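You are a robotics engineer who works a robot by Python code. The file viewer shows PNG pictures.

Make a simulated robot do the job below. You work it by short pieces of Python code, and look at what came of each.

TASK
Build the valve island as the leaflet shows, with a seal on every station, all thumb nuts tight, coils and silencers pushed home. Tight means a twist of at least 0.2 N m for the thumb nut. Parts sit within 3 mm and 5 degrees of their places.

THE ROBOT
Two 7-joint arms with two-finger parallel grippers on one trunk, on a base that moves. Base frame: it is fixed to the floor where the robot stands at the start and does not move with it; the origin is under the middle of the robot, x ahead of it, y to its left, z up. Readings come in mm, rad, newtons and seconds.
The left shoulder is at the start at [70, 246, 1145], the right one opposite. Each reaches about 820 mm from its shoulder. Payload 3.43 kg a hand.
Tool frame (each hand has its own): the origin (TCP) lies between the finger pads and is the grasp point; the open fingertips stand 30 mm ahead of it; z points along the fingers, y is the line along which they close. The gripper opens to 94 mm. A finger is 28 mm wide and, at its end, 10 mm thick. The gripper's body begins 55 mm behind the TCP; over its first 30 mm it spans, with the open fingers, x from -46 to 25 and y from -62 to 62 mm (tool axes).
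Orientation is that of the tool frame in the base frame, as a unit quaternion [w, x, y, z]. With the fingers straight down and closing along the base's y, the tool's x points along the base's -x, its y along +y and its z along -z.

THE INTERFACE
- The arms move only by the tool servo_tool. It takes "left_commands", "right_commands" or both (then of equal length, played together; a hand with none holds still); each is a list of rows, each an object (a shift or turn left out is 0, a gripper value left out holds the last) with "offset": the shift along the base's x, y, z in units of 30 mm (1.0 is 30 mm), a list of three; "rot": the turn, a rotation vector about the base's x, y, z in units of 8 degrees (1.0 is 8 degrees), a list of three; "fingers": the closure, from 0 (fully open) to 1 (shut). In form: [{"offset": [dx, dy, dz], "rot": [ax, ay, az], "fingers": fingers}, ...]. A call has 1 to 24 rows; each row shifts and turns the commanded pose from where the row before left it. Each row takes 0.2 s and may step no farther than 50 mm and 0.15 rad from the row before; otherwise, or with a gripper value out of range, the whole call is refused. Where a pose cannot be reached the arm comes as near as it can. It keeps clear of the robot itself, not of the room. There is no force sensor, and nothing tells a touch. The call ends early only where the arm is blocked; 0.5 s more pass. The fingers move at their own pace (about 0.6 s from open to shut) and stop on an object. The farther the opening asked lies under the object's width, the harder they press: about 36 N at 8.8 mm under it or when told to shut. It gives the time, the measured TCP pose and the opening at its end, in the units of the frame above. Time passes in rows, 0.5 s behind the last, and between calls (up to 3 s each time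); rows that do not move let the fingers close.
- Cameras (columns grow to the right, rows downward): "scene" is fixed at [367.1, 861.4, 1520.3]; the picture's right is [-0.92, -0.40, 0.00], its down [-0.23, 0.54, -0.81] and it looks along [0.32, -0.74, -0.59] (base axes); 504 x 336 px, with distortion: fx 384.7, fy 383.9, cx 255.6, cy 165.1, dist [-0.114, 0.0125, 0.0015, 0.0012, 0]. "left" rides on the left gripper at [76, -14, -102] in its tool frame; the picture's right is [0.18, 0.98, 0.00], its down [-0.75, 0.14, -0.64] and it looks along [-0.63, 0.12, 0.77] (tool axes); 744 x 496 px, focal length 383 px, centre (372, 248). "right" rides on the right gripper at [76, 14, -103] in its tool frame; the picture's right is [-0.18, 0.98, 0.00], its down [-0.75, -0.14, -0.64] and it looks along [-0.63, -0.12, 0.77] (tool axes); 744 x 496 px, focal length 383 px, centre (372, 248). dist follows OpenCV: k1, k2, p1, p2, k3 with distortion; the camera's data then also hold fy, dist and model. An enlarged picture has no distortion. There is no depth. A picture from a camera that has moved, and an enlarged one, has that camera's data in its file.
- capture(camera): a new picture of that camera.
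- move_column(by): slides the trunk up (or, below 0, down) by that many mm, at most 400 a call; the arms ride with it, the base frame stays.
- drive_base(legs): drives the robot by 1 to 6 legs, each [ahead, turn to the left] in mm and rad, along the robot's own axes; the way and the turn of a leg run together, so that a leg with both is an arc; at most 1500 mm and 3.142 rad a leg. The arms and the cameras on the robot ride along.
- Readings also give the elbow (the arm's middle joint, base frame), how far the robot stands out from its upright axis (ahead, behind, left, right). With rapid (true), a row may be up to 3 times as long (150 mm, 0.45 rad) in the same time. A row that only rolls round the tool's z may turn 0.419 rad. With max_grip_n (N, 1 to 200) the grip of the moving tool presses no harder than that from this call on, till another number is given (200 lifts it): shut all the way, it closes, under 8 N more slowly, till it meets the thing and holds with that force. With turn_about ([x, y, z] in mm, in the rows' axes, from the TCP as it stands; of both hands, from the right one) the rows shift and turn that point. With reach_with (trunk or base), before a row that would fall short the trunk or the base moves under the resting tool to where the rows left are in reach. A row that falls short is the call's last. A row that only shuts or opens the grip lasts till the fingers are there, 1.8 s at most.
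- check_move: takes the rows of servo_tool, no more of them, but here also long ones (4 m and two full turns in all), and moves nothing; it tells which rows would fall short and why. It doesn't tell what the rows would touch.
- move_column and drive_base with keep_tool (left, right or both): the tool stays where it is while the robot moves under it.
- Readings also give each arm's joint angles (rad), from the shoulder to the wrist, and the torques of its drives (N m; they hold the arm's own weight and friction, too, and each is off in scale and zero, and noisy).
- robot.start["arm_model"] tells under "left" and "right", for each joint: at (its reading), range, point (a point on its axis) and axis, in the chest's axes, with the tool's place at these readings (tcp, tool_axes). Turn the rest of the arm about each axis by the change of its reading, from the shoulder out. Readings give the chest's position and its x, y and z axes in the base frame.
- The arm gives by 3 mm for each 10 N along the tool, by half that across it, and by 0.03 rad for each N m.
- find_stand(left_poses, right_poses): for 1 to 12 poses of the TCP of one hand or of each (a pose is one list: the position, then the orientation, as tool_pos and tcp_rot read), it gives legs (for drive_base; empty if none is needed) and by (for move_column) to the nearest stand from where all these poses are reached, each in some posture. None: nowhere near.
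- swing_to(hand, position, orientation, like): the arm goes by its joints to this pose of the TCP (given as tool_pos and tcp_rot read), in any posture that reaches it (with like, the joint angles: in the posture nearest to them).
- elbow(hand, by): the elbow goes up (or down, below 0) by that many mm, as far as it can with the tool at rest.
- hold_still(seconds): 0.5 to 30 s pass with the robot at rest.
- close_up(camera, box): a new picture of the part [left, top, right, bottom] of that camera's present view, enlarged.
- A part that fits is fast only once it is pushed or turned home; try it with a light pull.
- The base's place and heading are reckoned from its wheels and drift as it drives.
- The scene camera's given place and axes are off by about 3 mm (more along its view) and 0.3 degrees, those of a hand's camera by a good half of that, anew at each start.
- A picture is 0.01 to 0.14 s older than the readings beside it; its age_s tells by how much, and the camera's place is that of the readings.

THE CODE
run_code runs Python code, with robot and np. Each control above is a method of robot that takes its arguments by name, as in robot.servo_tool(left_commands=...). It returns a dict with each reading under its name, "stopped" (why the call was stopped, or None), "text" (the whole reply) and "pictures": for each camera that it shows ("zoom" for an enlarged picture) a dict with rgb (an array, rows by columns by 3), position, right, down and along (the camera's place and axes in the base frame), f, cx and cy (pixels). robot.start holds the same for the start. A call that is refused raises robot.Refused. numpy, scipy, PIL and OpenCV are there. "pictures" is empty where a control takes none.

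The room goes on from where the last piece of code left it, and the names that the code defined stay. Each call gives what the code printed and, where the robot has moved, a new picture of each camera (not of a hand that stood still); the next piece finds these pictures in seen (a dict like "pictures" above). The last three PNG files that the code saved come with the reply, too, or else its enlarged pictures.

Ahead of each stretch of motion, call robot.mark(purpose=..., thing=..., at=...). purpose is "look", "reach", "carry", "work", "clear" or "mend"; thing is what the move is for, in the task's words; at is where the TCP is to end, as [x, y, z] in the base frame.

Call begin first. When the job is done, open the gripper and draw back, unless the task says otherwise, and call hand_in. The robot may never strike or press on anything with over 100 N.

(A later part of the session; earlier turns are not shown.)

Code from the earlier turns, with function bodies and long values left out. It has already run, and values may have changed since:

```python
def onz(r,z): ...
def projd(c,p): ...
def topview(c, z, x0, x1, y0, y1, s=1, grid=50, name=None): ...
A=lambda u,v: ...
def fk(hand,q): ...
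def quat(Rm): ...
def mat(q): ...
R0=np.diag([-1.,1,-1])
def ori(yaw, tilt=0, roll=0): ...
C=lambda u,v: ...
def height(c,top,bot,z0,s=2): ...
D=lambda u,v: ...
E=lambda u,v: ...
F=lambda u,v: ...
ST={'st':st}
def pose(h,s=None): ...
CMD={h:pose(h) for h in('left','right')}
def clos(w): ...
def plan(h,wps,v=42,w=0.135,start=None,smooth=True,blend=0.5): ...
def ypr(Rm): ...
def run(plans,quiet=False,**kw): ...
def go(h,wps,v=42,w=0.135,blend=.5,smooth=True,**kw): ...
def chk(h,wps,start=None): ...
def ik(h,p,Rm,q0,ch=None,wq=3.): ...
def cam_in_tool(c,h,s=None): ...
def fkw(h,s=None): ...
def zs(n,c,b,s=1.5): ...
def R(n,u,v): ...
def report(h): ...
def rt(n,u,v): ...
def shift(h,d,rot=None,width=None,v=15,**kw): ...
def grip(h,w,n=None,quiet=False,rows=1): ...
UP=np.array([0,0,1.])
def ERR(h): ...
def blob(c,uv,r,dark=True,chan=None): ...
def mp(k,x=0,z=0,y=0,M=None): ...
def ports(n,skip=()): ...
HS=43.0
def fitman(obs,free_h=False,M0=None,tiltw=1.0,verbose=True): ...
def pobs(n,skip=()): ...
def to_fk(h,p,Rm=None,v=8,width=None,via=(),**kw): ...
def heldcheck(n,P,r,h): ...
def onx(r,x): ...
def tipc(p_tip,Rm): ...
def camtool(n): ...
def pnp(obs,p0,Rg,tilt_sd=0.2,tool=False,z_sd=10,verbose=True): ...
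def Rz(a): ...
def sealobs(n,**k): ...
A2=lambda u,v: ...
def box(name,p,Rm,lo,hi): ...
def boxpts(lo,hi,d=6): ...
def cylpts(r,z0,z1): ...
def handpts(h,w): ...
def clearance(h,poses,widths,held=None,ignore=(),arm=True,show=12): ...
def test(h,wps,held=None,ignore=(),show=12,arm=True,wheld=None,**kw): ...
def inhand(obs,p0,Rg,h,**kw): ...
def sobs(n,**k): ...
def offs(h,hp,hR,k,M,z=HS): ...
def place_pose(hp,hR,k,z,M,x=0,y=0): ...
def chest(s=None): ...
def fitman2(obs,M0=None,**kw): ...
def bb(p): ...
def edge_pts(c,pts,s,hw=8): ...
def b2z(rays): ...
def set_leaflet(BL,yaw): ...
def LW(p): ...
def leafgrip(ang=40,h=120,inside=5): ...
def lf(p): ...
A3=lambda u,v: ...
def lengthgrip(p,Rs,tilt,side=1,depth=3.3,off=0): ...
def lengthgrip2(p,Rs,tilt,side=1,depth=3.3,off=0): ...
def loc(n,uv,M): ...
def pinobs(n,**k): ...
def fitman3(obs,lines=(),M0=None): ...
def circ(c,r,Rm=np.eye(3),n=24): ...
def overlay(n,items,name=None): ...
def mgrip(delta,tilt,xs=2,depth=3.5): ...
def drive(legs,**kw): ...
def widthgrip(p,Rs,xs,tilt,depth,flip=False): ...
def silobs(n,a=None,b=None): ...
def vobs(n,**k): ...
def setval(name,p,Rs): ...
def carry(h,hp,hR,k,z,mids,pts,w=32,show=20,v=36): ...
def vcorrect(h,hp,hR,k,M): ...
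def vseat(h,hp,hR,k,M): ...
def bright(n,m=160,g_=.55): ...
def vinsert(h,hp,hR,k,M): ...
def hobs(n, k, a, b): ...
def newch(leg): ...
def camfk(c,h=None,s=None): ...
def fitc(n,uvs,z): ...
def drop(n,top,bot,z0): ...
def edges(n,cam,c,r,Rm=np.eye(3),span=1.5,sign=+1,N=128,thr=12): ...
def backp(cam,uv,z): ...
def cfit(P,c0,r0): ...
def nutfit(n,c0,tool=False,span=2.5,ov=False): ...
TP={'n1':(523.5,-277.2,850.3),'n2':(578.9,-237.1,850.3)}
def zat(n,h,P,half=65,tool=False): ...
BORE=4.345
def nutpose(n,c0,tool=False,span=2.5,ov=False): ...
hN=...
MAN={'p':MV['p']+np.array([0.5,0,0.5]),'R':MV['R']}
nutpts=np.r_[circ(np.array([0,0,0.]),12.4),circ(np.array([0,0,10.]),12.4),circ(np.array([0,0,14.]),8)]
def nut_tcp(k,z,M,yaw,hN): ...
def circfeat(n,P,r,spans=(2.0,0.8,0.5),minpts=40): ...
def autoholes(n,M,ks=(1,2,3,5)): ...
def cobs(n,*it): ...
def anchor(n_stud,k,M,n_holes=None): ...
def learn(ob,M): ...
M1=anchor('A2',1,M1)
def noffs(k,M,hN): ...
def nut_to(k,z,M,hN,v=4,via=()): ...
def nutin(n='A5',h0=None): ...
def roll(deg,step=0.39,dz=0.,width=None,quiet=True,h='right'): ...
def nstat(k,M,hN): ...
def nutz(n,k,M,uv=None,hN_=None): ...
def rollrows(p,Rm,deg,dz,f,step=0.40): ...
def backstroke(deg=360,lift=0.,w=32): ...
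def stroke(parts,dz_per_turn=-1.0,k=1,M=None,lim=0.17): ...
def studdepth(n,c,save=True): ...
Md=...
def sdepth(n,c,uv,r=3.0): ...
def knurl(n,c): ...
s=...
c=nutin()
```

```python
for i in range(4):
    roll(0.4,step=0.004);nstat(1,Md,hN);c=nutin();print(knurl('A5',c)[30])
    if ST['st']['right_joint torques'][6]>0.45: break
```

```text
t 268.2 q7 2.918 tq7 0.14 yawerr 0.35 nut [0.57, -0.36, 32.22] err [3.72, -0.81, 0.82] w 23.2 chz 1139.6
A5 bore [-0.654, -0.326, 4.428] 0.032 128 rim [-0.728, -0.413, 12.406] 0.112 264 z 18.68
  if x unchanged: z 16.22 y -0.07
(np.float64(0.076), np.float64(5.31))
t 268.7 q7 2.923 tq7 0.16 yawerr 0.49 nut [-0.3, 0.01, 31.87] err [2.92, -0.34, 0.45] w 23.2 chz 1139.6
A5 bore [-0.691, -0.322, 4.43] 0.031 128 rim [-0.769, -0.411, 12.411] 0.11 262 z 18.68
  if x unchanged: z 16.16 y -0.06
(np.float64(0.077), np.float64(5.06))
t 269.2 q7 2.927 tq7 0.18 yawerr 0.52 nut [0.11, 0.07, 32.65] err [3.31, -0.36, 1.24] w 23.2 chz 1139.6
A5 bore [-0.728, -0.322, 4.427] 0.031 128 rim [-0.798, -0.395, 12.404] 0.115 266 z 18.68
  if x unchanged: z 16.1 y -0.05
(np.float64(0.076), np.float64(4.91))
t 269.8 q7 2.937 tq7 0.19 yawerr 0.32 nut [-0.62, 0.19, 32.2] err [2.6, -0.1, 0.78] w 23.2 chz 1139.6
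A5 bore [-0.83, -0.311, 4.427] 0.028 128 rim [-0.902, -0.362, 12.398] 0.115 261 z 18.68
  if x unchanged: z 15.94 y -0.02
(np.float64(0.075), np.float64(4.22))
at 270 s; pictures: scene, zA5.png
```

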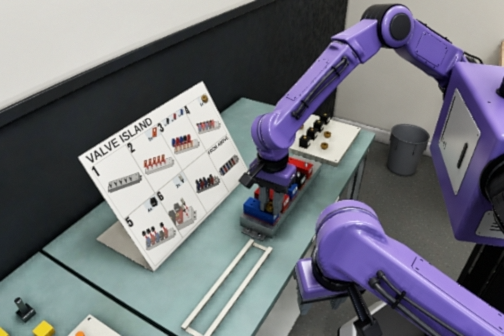

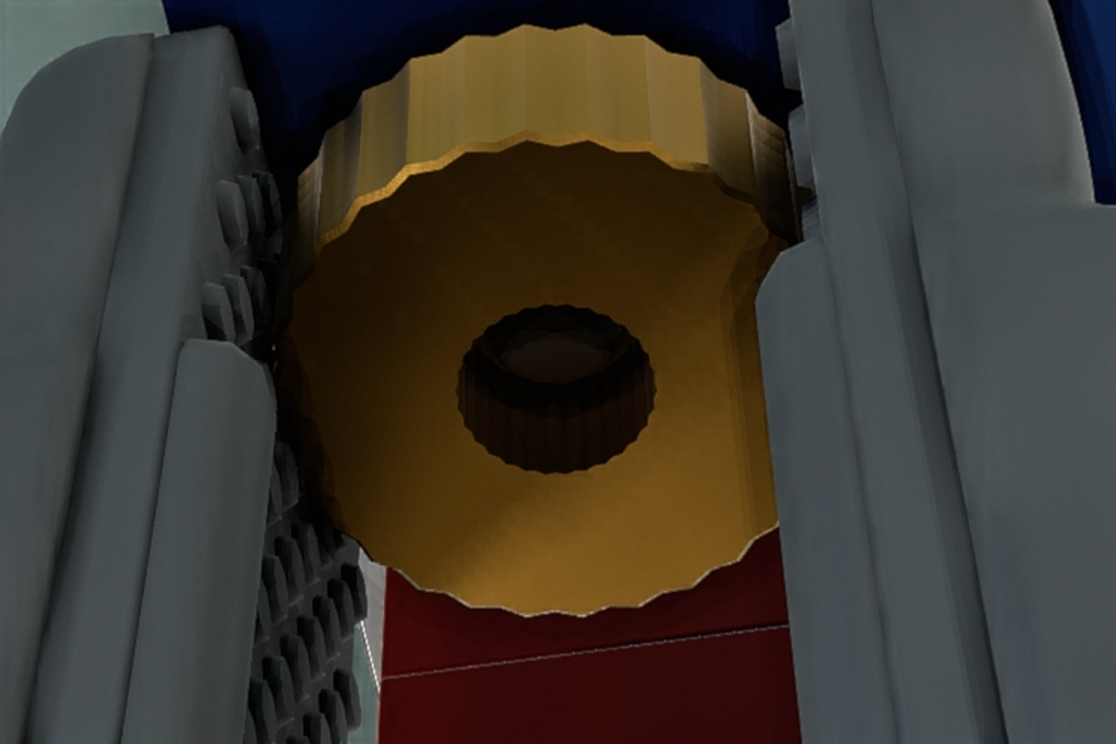

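```python
backstroke(45,lift=0);nstat(1,Md,hN);report('right')
zat('A5','right',(0,0,19),66,tool=True);c=nutpose('A5',(0,0,17),tool=True);print(knurl('A5',c)[30])
```

```text
t 271.2 q7 2.304 tq7 -0.02 yawerr 0.31 nut [-1.3, 0.13, 32.44] err [2.42, 0.14, 1.02] w 32.3 chz 1139.6
right t 271.2 fk [601.31 217.85 915.75] ypr [-50.33   0.38   0.06] read [600.5, 216.9, 916.6] w 32.3 err [2.42 0.14 1.02] [-0.55 -0.24  0.31] 
   q [2.162, -0.215, 0.677, 1.33, -0.248, -1.131, 2.304] tq [17.41, 4.04, 3.89, -6.85, 0.06, 0.07, -0.02] elb [455.6, -35.4, 1277.3] trunk -721.0 [115.7, 63.2, 1139.6] stop None
A5 bore [0.056, 0.356, 4.334] 0.031 128 rim [0.081, 0.362, 12.227] 0.121 342 z 17.0
  nut top by bore [-0.14, 0.32, 17.32] rim 12.259
(np.float64(0.07), np.float64(1.36))
at 271 s; pictures: scene, right, zA5.png
```

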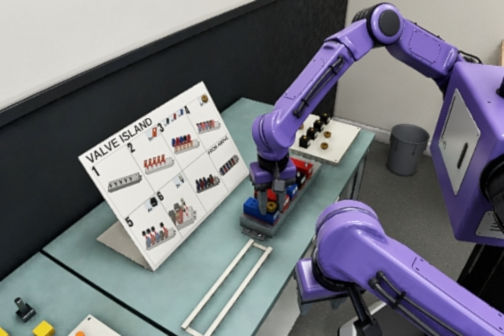

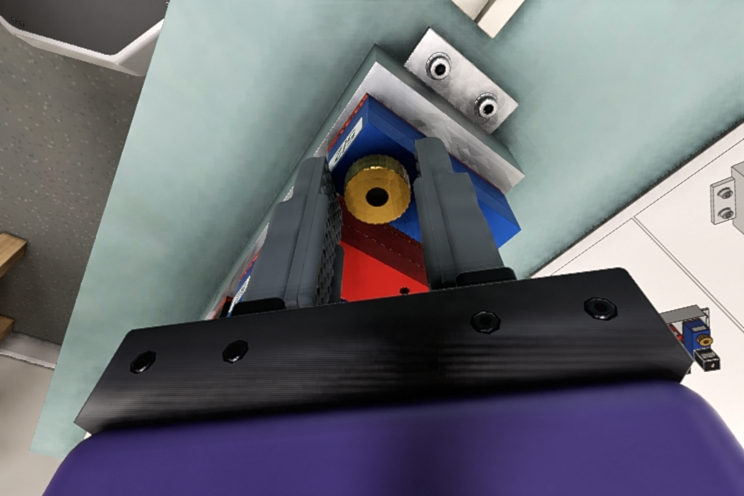

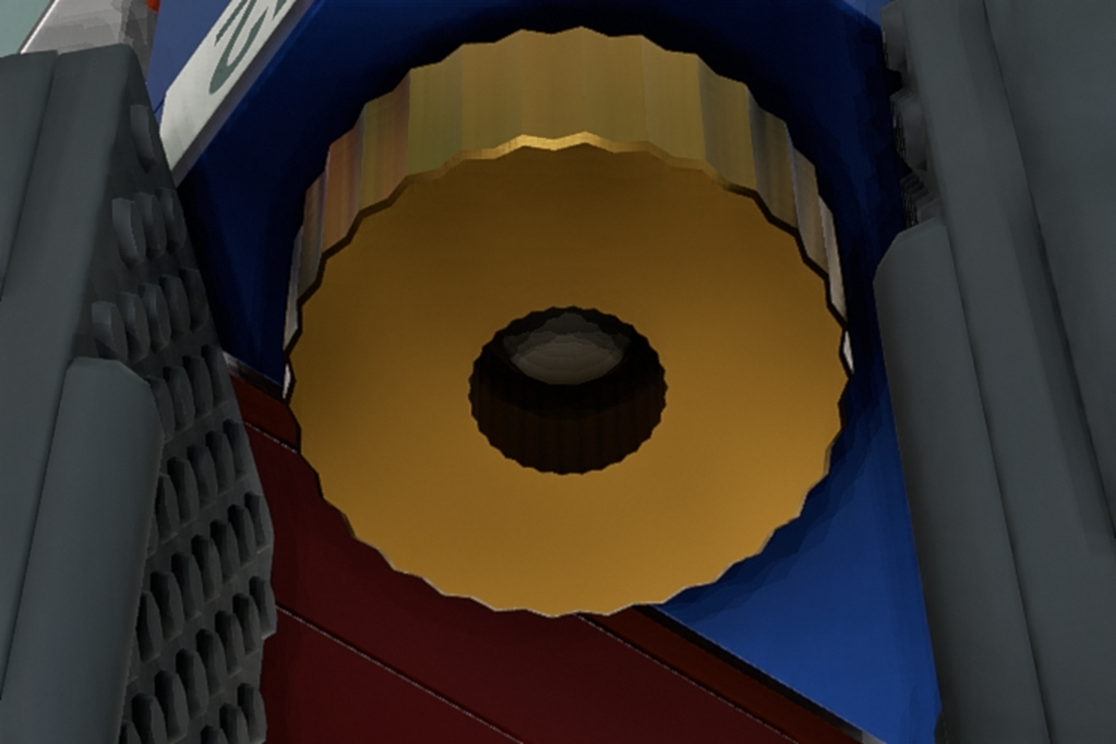

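```python
def kn():
    zat('A5','right',(0,0,19),66,tool=True);cam=camtool('A5');c=np.array([0,0,17.2])
    for sp in (2.0,0.8,0.5):
        e=edges('A5',cam,c,4.3,span=sp,thr=3);x,m,kk=cfit(backp(cam,e,c[2]),c,4.3);c[:2]=x[:2]
    print('   nut xy',np.round(c[:2],2).tolist(),'r',round(x[2],3),'knurl',float(knurl('A5',c)[30][1]))
grip('right',0,200,quiet=True);nstat(1,Md,hN);kn()
for i in range(7):
    roll(0.7,step=0.0065);nstat(1,Md,hN);kn()
    if ST['st']['right_joint torques'][6]>0.42: break
```

```text
t 271.8 q7 2.306 tq7 0.13 yawerr 0.01 nut [-0.94, -0.07, 32.14] err [2.77, -0.13, 0.72] w 23.4 chz 1139.6
   nut xy [-0.12, -0.13] r 4.356 knurl 1.06
t 272.4 q7 2.307 tq7 0.25 yawerr 0.6 nut [-0.42, 0.48, 33.01] err [3.26, 0.28, 1.59] w 23.4 chz 1139.6
   nut xy [-0.12, -0.12] r 4.356 knurl 1.04
t 273.0 q7 2.32 tq7 0.25 yawerr 0.39 nut [-0.63, -0.69, 32.15] err [2.94, -0.75, 0.73] w 23.4 chz 1139.6
   nut xy [-0.24, -0.11] r 4.355 knurl 0.54
t 273.6 q7 2.328 tq7 0.25 yawerr 0.35 nut [-0.43, -0.44, 32.47] err [3.17, -0.64, 1.05] w 23.4 chz 1139.6
   nut xy [-0.31, -0.11] r 4.356 knurl 0.16
t 274.2 q7 2.337 tq7 0.27 yawerr 0.41 nut [-0.92, 0.32, 32.43] err [2.77, 0.1, 1.01] w 23.4 chz 1139.6
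   nut xy [-0.33, -0.11] r 4.358 knurl -0.19
t 274.8 q7 2.363 tq7 0.23 yawerr 0.5 nut [-1.14, -0.08, 33.35] err [2.49, -0.24, 1.92] w 23.4 chz 1139.3
   nut xy [-0.36, -0.11] r 4.357 knurl -0.56
t 275.4 q7 2.372 tq7 0.21 yawerr 0.59 nut [-0.89, 0.14, 33.59] err [2.69, -0.06, 2.16] w 23.4 chz 1139.3
   nut xy [-0.42, -0.11] r 4.357 knurl -0.94
t 276.1 q7 2.382 tq7 0.23 yawerr 0.55 nut [-0.8, -0.55, 33.03] err [2.69, -0.72, 1.61] w 23.4 chz 1139.3
   nut xy [-0.46, -0.11] r 4.36 knurl -1.41
at 276 s; pictures: scene, right, zA5.png
```

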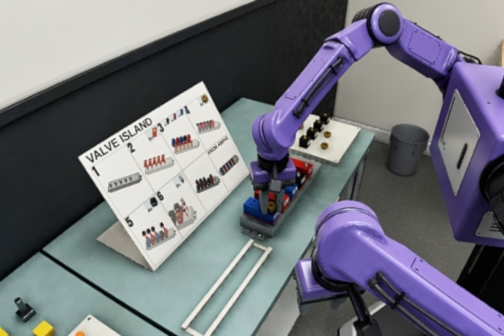

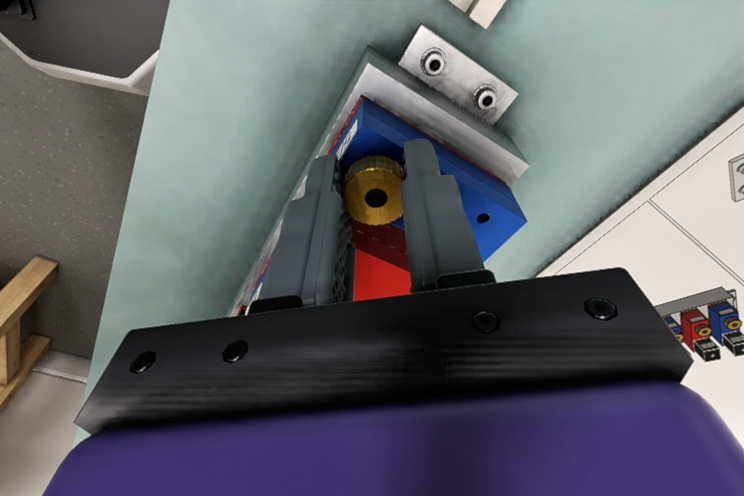

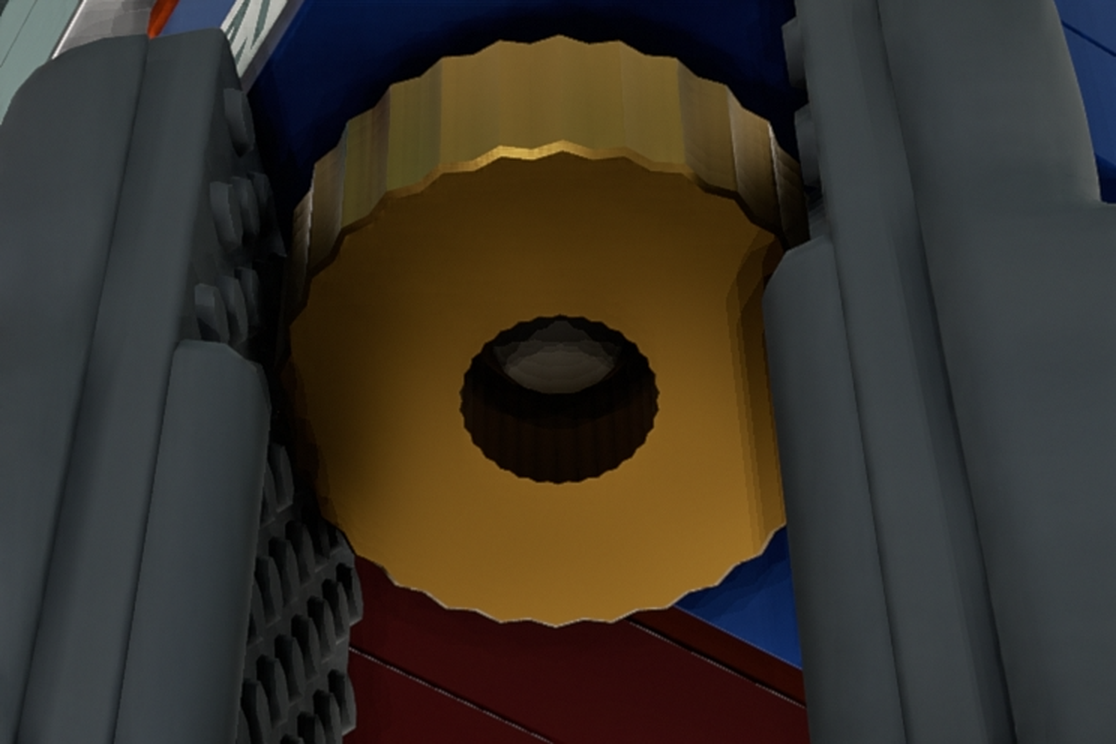

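```python
def kn(pr=True):
    zat('A5','right',(0,0,19),66,tool=True);cam=camtool('A5');c=np.array([0,0,17.2])
    for sp in (2.5,1.2,0.8,0.5):
        e=edges('A5',cam,c,4.3,span=sp,thr=3);x,m,kk=cfit(backp(cam,e,c[2]),c,4.3);c[:2]=x[:2]
    k=float(knurl('A5',c)[30][1]);ang=(-ypr(fkw('right')[1])[0]+k)%12
    s=ST['st'];o=cam['position'];ct=o+(c-o)*BORE/x[2]
    if pr: print('t',s['time'],'q7',s['right_joint angles'][6],'tq7',s['right_joint torques'][6],'w',s['right_grip_width'],'| nut xy',np.round(c[:2],2).tolist(),'top',np.round(ct,1).tolist(),'knurl',k,'nut angle mod 12:',round(ang,2))
    return ang,s['right_joint torques'][6]
kn()
roll(8,step=np.radians(0.5)+1e-6);kn()
roll(4,step=np.radians(0.25)+1e-6);kn()
```

```text
t 276.1 q7 2.382 tq7 0.23 w 23.4 | nut xy [-0.46, -0.11] top [-0.2, -0.1, 16.8] knurl -1.41 nut angle mod 12: 5.58
t 279.6 q7 2.492 tq7 0.12 w 23.4 | nut xy [-0.15, -0.12] top [0.3, -0.0, 16.5] knurl 3.42 nut angle mod 12: 6.92
t 282.9 q7 2.546 tq7 0.15 w 23.5 | nut xy [0.08, -0.12] top [0.4, -0.1, 16.7] knurl -0.5 nut angle mod 12: 6.7
at 283 s; pictures: scene, right, zA5.png
```

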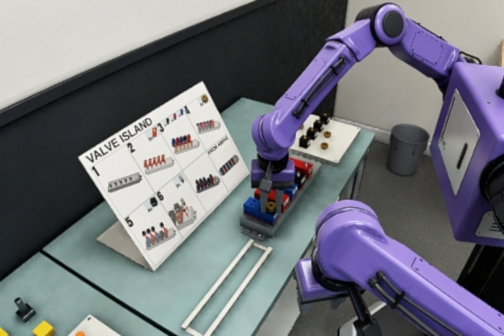

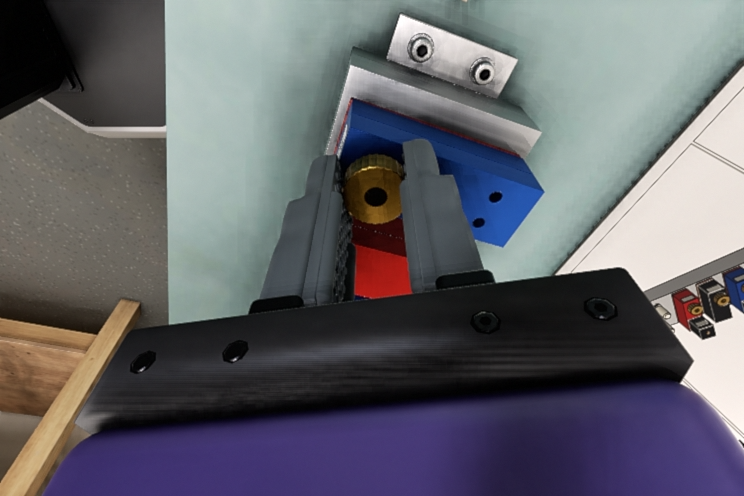

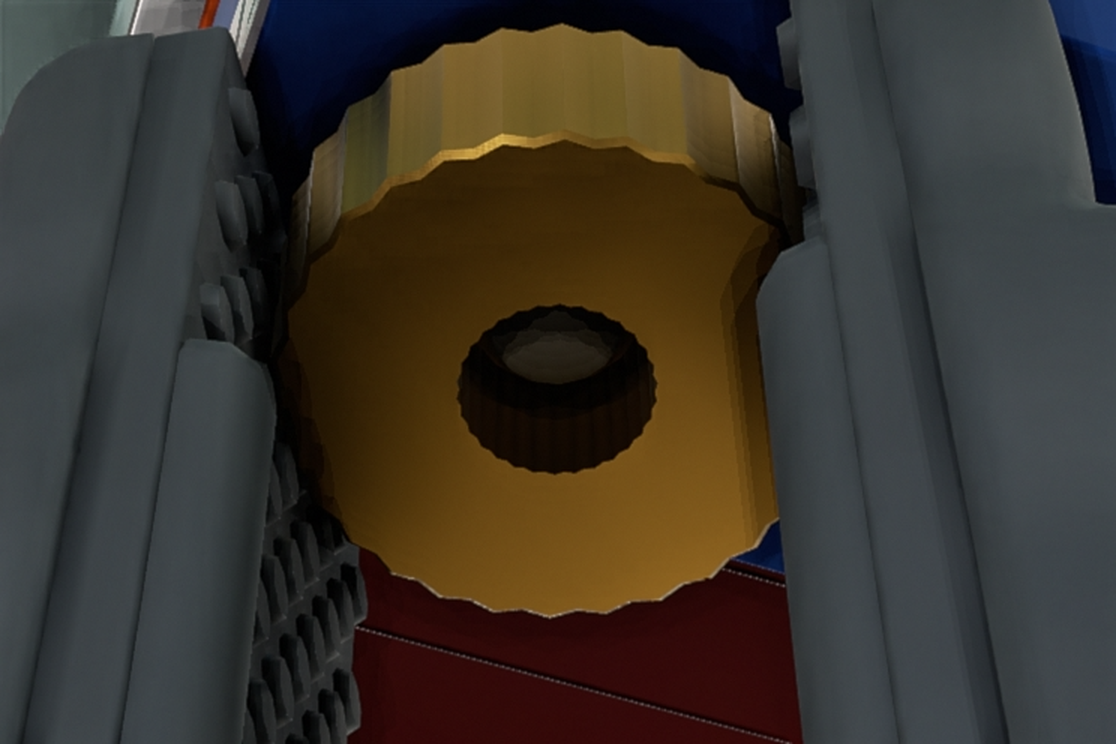

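```python
for i in range(6):
    roll(1.2,step=np.radians(0.6)+1e-6);a,tq=kn()
    if tq>0.42: break
```

```text
t 283.6 q7 2.559 tq7 0.16 w 23.4 | nut xy [0.2, -0.14] top [0.5, -0.1, 16.7] knurl -1.36 nut angle mod 12: 6.88
t 284.1 q7 2.576 tq7 0.22 w 23.4 | nut xy [0.37, -0.16] top [0.7, -0.1, 16.7] knurl -2.47 nut angle mod 12: 6.97
t 284.7 q7 2.592 tq7 0.26 w 23.4 | nut xy [0.23, -0.13] top [0.5, -0.1, 16.7] knurl -3.25 nut angle mod 12: 7.35
t 285.4 q7 2.609 tq7 0.3 w 23.4 | nut xy [0.22, -0.12] top [0.5, -0.1, 16.7] knurl -4.05 nut angle mod 12: 7.82
t 285.9 q7 2.621 tq7 0.33 w 23.4 | nut xy [0.11, -0.13] top [0.4, -0.1, 16.7] knurl -4.61 nut angle mod 12: 8.21
t 286.5 q7 2.637 tq7 0.34 w 23.4 | nut xy [0.02, -0.13] top [0.3, -0.1, 16.8] knurl -5.13 nut angle mod 12: 8.76
at 287 s; pictures: scene, right, zA5.png
```

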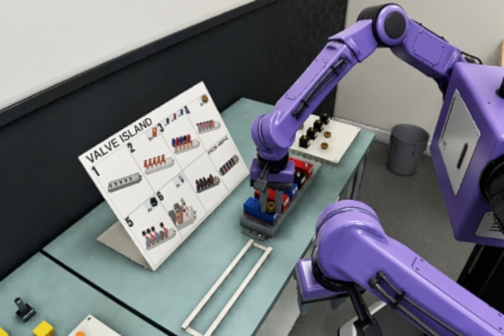

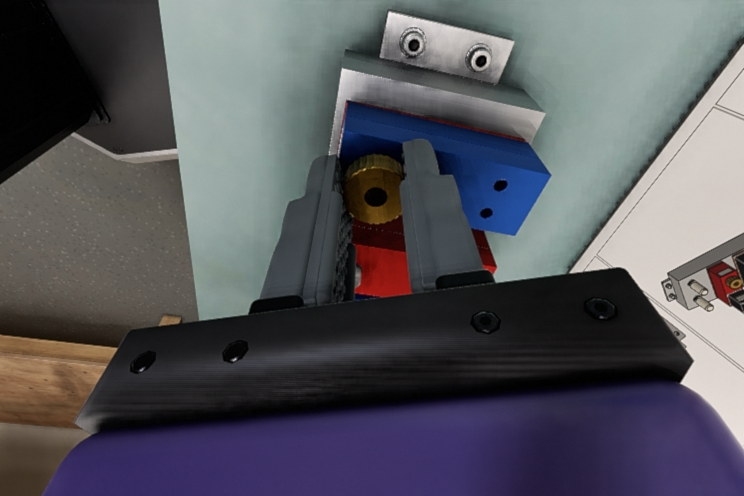

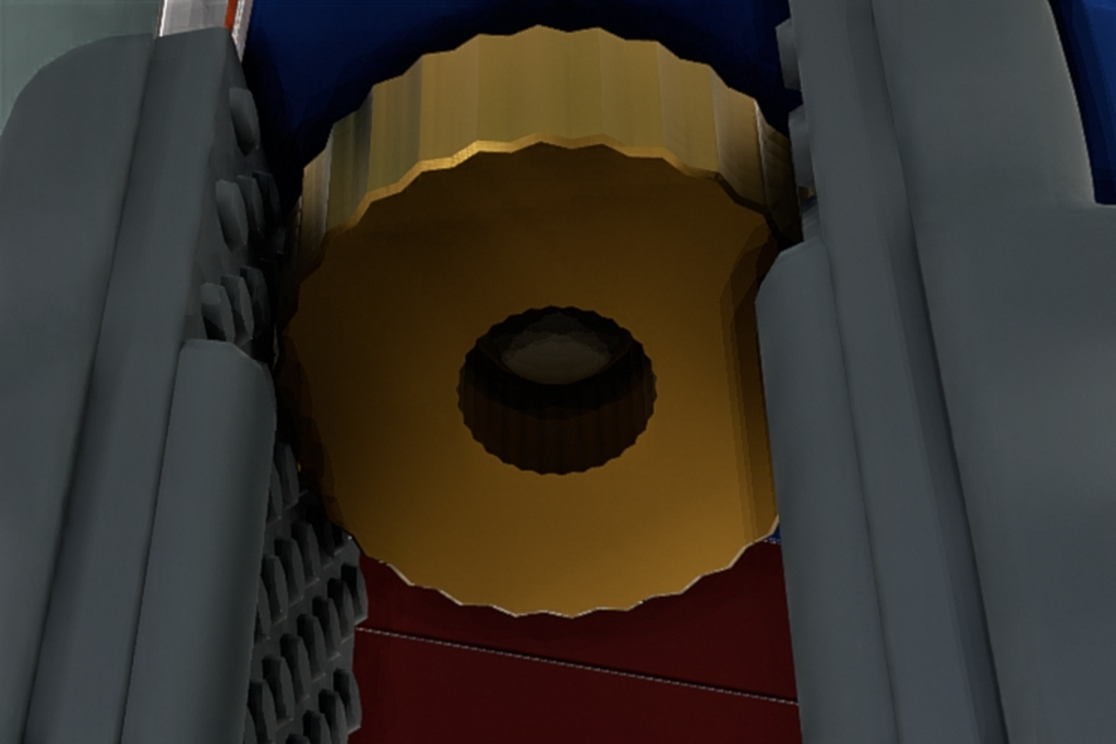

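```python
for i in range(5):
    roll(1.2,step=np.radians(0.4)+1e-6);a,tq=kn()
    if tq>0.45: break
s=robot.hold_still(seconds=1.0);ST['st']=s;kn()
```

```text
t 287.2 q7 2.651 tq7 0.36 w 23.4 | nut xy [0.12, -0.15] top [0.4, -0.1, 16.7] knurl -5.8 nut angle mod 12: 9.21
t 287.9 q7 2.667 tq7 0.36 w 23.5 | nut xy [0.21, -0.16] top [0.6, -0.1, 16.6] knurl 5.71 nut angle mod 12: 10.11
t 288.6 q7 2.683 tq7 0.39 w 23.5 | nut xy [0.22, -0.14] top [0.6, -0.1, 16.6] knurl 5.19 nut angle mod 12: 10.62
t 289.6 q7 2.7 tq7 0.39 w 23.5 | nut xy [0.16, -0.14] top [0.5, -0.1, 16.7] knurl 4.85 nut angle mod 12: 11.64
t 290.2 q7 2.714 tq7 0.38 w 23.5 | nut xy [0.23, -0.16] top [0.5, -0.1, 16.7] knurl 4.44 nut angle mod 12: 0.28
t 291.2 q7 2.721 tq7 0.14 w 23.5 | nut xy [0.24, -0.14] top [0.6, -0.1, 16.7] knurl 4.37 nut angle mod 12: 0.71
at 291 s; pictures: scene, right, zA5.png
```

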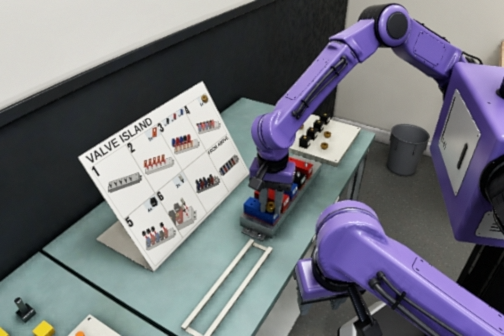

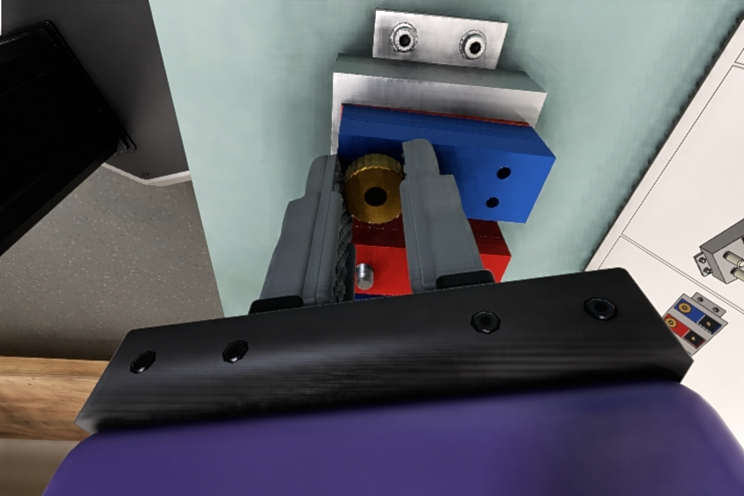

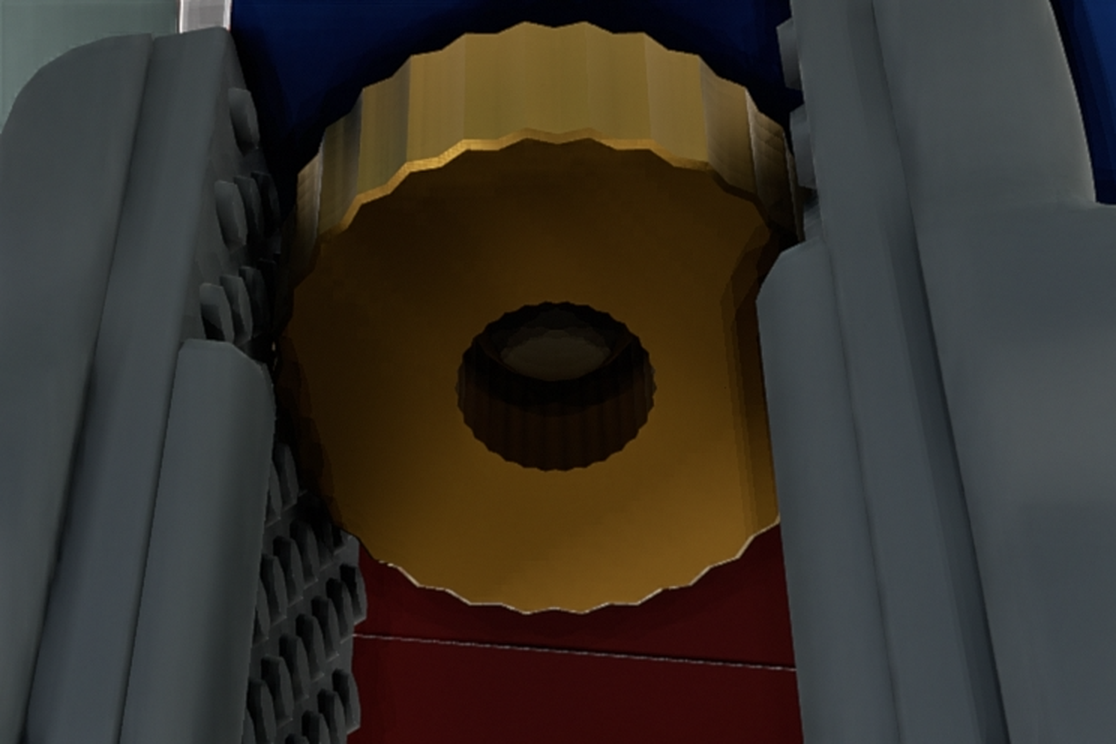

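```python
for i in range(3):
    s=robot.hold_still(seconds=0.6);ST['st']=s;kn()
zs('A11','right',[190,30,610,310]);oh=autoholes('A11',Md);print(studdepth('A5',np.array([0.6,-0.1,16.7])))
```

```text
t 291.8 q7 2.721 tq7 0.12 w 23.5 | nut xy [0.24, -0.14] top [0.6, -0.1, 16.7] knurl 4.4 nut angle mod 12: 0.81
t 292.4 q7 2.721 tq7 0.1 w 23.5 | nut xy [0.25, -0.15] top [0.6, -0.1, 16.7] knurl 4.39 nut angle mod 12: 0.89
t 293.0 q7 2.721 tq7 0.07 w 23.5 | nut xy [0.26, -0.15] top [0.6, -0.1, 16.7] knurl 4.4 nut angle mod 12: 0.84
(1, 1) [834.2, 380.2] 2.76; 
stud top depth [5.4] [29.35]
5.399999999999988
at 293 s; pictures: scene, zA5.png, zA11.png, bore.png
```

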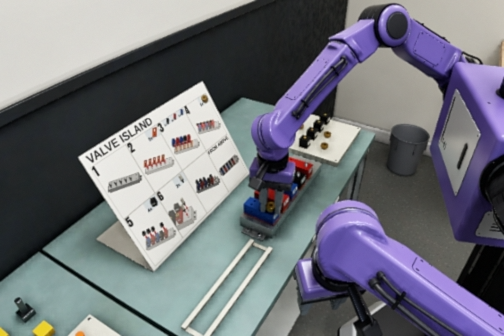

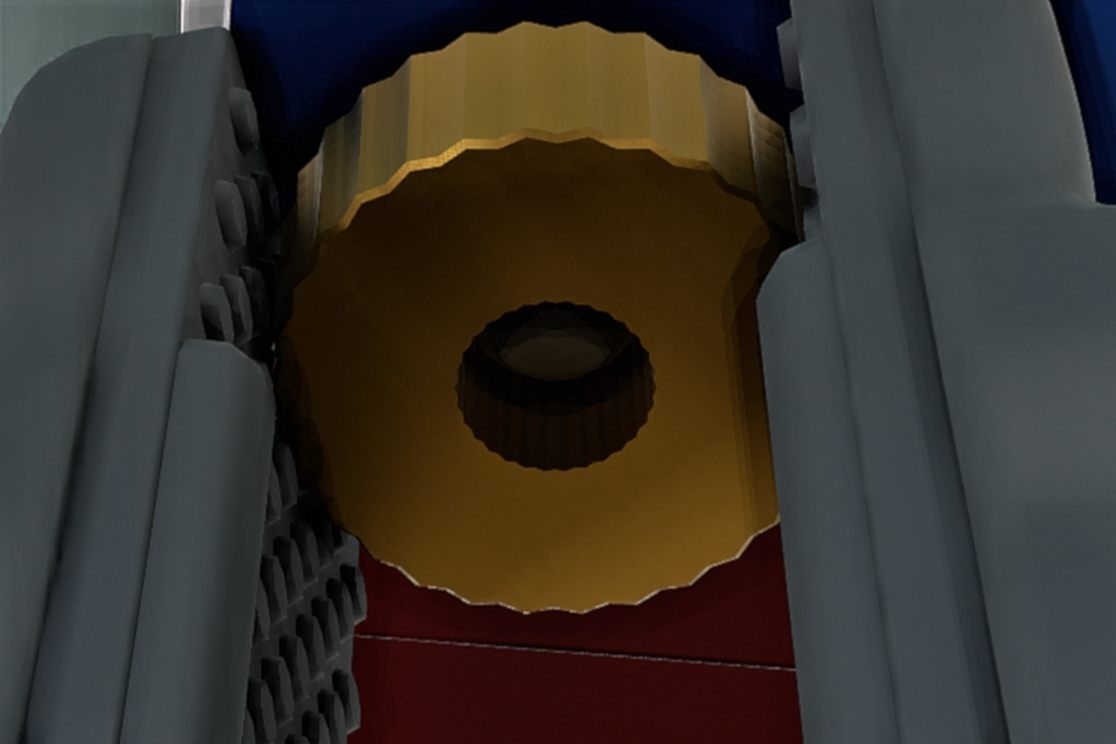

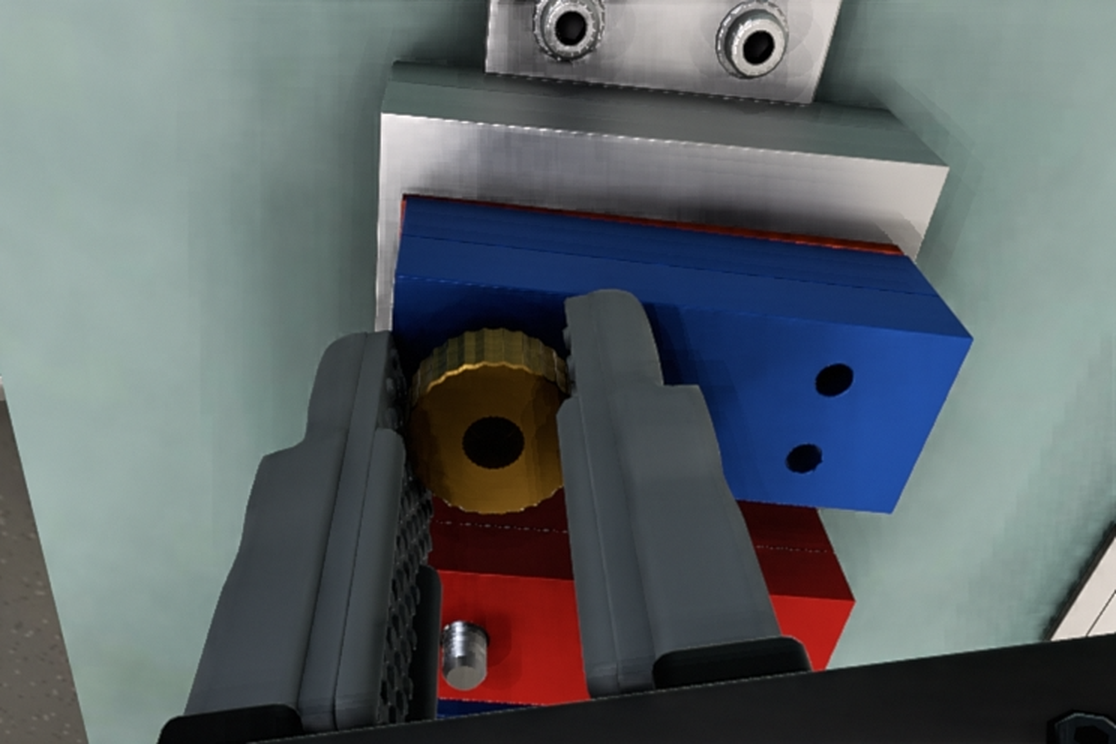

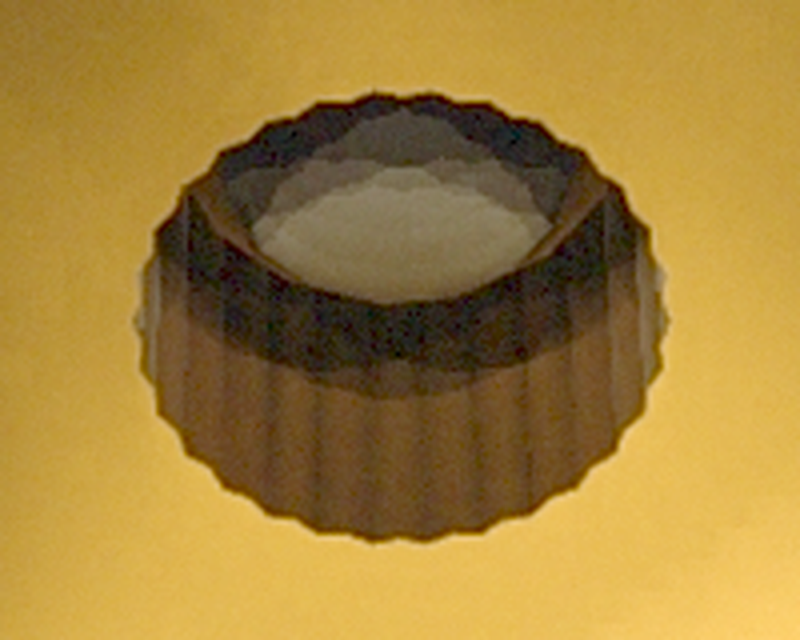

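```python
box('nut1',mp(1,0,33,M=Md),Md['R'],(-12.5,-12.5,0),(12.5,12.5,15.5))
TP['n3']=(570.0,-166.6,850.3)
def yawnow(): return ypr(CMD['right'][1])[0]
def nut_reach(name,yaw,y0=None,off=(1,0.6,1.8),e=(2.8,0,3.3)):
    p,Rm=CMD['right'];y0=yawnow() if y0 is None else y0;P=np.array(TP[name])+off;tg=P+UP*44-np.array(e)
    a=p+UP*34;b=tg+UP*42
    wps=[(a,None,34),(a*.67+b*.33+UP*8,ori(y0+(yaw-y0)*.36),36),(a*.33+b*.67+UP*8,ori(y0+(yaw-y0)*.68),38),(b,ori(yaw-6),38),(tg,ori(yaw),38,18)]
    test('right',wps,ignore=('trayparts',),show=6,w=0.14);r=chk('right',wps)
    if not r['text'].startswith('every'): return None
    robot.mark(purpose='clear',thing='tightened thumb nut',at=[float(x) for x in np.round(a)])
    grip('right',34,quiet=True)
    robot.mark(purpose='reach',thing='next thumb nut',at=[float(x) for x in np.round(P+UP*19)])
    go('right',wps,v=42,w=0.14)
    zat('N5','right',P,66);return nutpose('N5',P,span=3.5,ov=True)
c=nut_reach('n3',110)
```

```text
clear: [] of 28 q_end [ 2.29  1.35  0.63  2.2  -1.13 -1.55 -0.48]
every row is in reach
right t 300.6 fk [ 570.87 -166.94  893.42] ypr [109.73   0.59   0.15] read [570.6, -168.1, 893.1] w 37.4 err [ 2.67 -0.94  0.62] [ 0.51  0.34 -0.27] 
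   q [2.32, 1.342, 0.595, 2.192, -1.126, -1.525, -0.49] tq [11.04, -6.04, 7.65, -0.71, -0.11, 0.14, -0.05] elb [368.1, -419.3, 1179.5] trunk -721.0 [116.4, 62.1, 1139.7] stop None
N5 bore [569.897, -166.33, 4.325] 0.03 128 rim [569.95, -166.295, 12.189] 0.116 358 z 852.1
  nut top by bore [569.83, -165.97, 851.43] rim 12.245
at 301 s; pictures: scene, right, zN5.png
```

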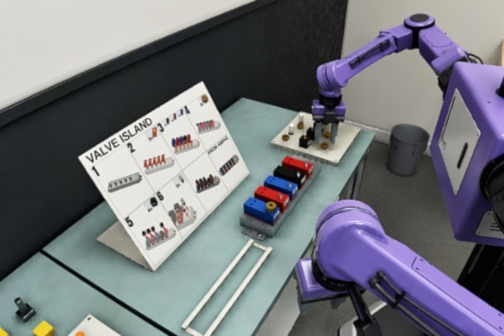

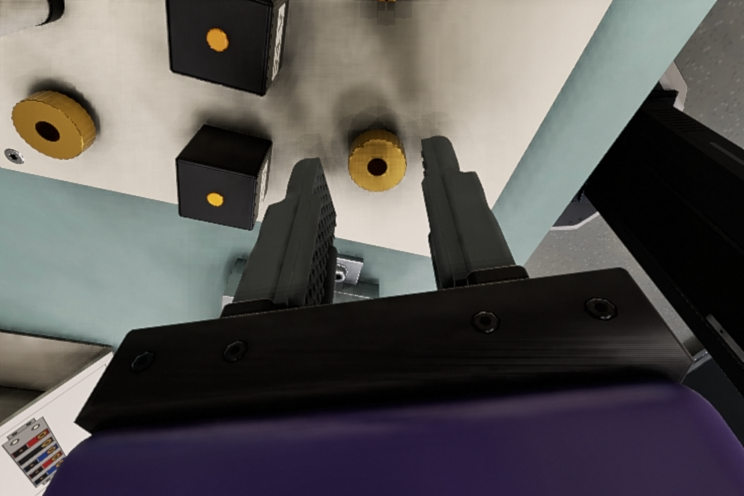

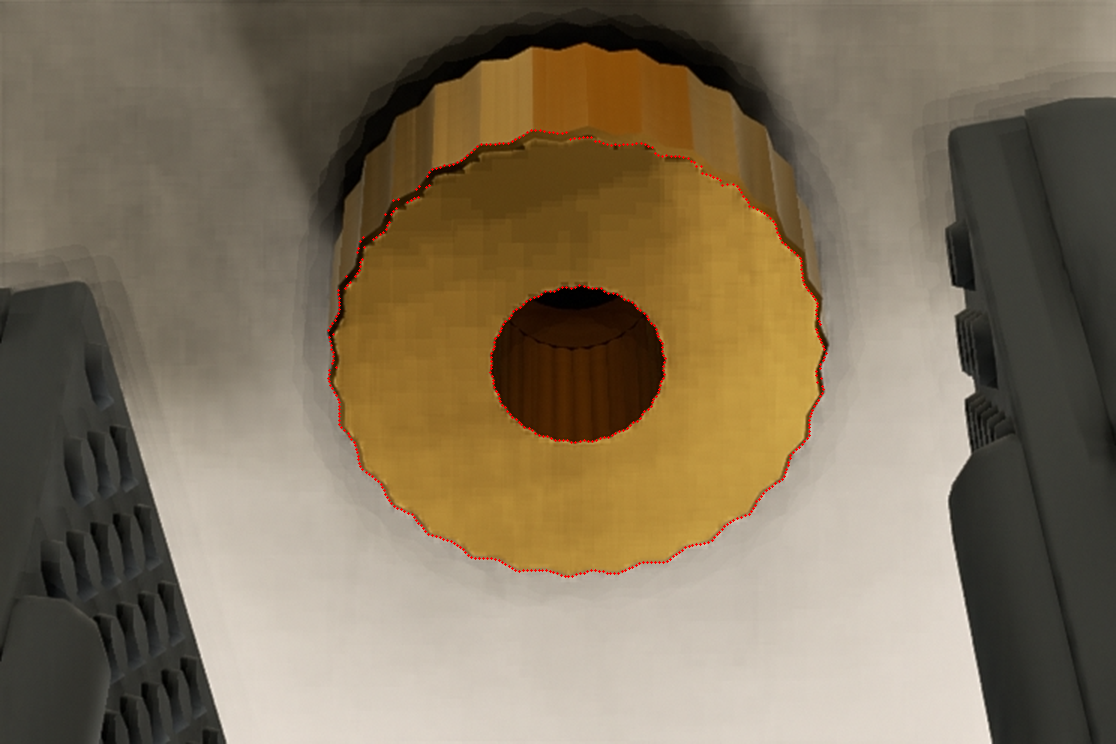

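```python
def nut_grasp(c,yaw):
    to_fk('right',c+UP*19,ori(yaw),v=10,width=32)
    zat('N7','right',c,66);c=nutpose('N7',c);p,Rm=fkw('right');t=Rm.T@(c-p);print('in tool',t)
    if abs(t[0])>1.0 or abs(t[1])>1.6 or abs(t[2]-19)>1.8:
        to_fk('right',c+UP*19,None,v=4,smooth=False);p,Rm=fkw('right');t=Rm.T@(c-p)
    grip('right',0,200)
    zat('N9','right',(0,0,19),66,tool=True);return nutpose('N9',t,tool=True)
def nut_carry(k,hN,y0,y1=262,e=(2.7,0,3.2),lift=45):
    tg,Rt=nut_tcp(k,HS+33,MAN,y1,hN);tg=tg-np.array(e);p,Rm=CMD['right'];a=p+UP*lift
    m1=a*.7+tg*.3;m1[2]=958;m2=a*.3+tg*.7;m2[2]=966
    wps=[(a,None),(m1,ori(y0+(y1-y0)*.33)),(m2,ori(y0+(y1-y0)*.68)),(tg+UP*4,ori(y1-5)),(tg,Rt,None,10)]
    test('right',wps,hN+nutpts,wheld=24,ignore=('trayparts',),show=20,w=0.14);r=chk('right',wps)
    if not r['text'].startswith('every'): return False
    robot.mark(purpose='carry',thing=f'thumb nut to the stud of station {k}',at=[float(x) for x in np.round(nut_tcp(k,39,MAN,y1,hN)[0])])
    go('right',wps,v=40,w=0.14);zs('A1','right',[200,10,620,290]);return True
MAN={'p':np.array([601.0,217.6,852.3]),'R':Rz(-6.35)};print(M1['p'],Md['p'],ypr(M1['R']@R0))
hN=nut_grasp(c,110)
if 22<ST['st']['right_grip_width']<25: nut_carry(2,hN,110)
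```

```text
[601.53 218.65 852.72] [602.51 218.   850.64] [-6.4   0.05  0.13]
right t 301.9 fk [ 570.94 -166.19  872.3 ] ypr [110.32  -0.06   0.1 ] read [570.8, -167.3, 871.6] w 32.4 err [ 3.78 -1.16  2.49] [0.42 0.42 0.05] 
   q [2.255, 1.312, 0.593, 2.18, -1.194, -1.454, -0.504] tq [11.53, -5.49, 7.82, -0.43, -0.06, 0.12, -0.01] elb [377.7, -415.4, 1175.1] trunk -721.0 [115.4, 61.9, 1139.0] stop None
N7 bore [570.221, -165.401, 4.403] 0.029 128 rim [570.257, -165.594, 12.495] 0.12 324 z 851.43
  nut top by bore [570.43, -166.42, 853.1] rim 12.329
in tool [ 0.01  0.52 19.21]
right t 302.5 fk [ 570.99 -165.87  872.3 ] ypr [110.26   0.03   0.05] read [570.8, -167.3, 871.4] w 23.6 err [ 3.83 -0.83  2.49] [ 0.51  0.4  -0.  ] 
   q [2.255, 1.312, 0.593, 2.18, -1.194, -1.452, -0.504] tq [11.06, -6.45, 8.0, -0.76, -0.01, 0.11, -0.04] elb [377.7, -415.4, 1175.1] trunk -721.0 [115.5, 61.9, 1139.0] stop None
N9 bore [0.074, -0.071, 4.354] 0.032 128 rim [0.228, -0.093, 12.3] 0.149 270 z 19.21
  nut top by bore [0.23, -0.05, 18.96] rim 12.275
clear: [] of 21 q_end [ 1.78  0.3   1.36  1.56 -0.84 -1.71 -2.62]
every row is in reach
right t 307.4 fk [595.75 164.57 959.29] ypr [-98.03   0.43   0.12] read [596.3, 165.4, 958.2] w 23.6 err [ 3.18 -1.12  1.23] [-0.44 -0.06 -0.03] 
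   q [1.792, 0.286, 1.325, 1.557, -0.845, -1.682, -2.627] tq [18.89, 0.65, 9.4, -2.45, -0.09, 0.21, -0.07] elb [522.6, -161.2, 1201.1] trunk -725.0 [117.0, 63.2, 1145.5] stop None
at 307 s; pictures: scene, right, zN7.png, zN9.png, zA1.png
```

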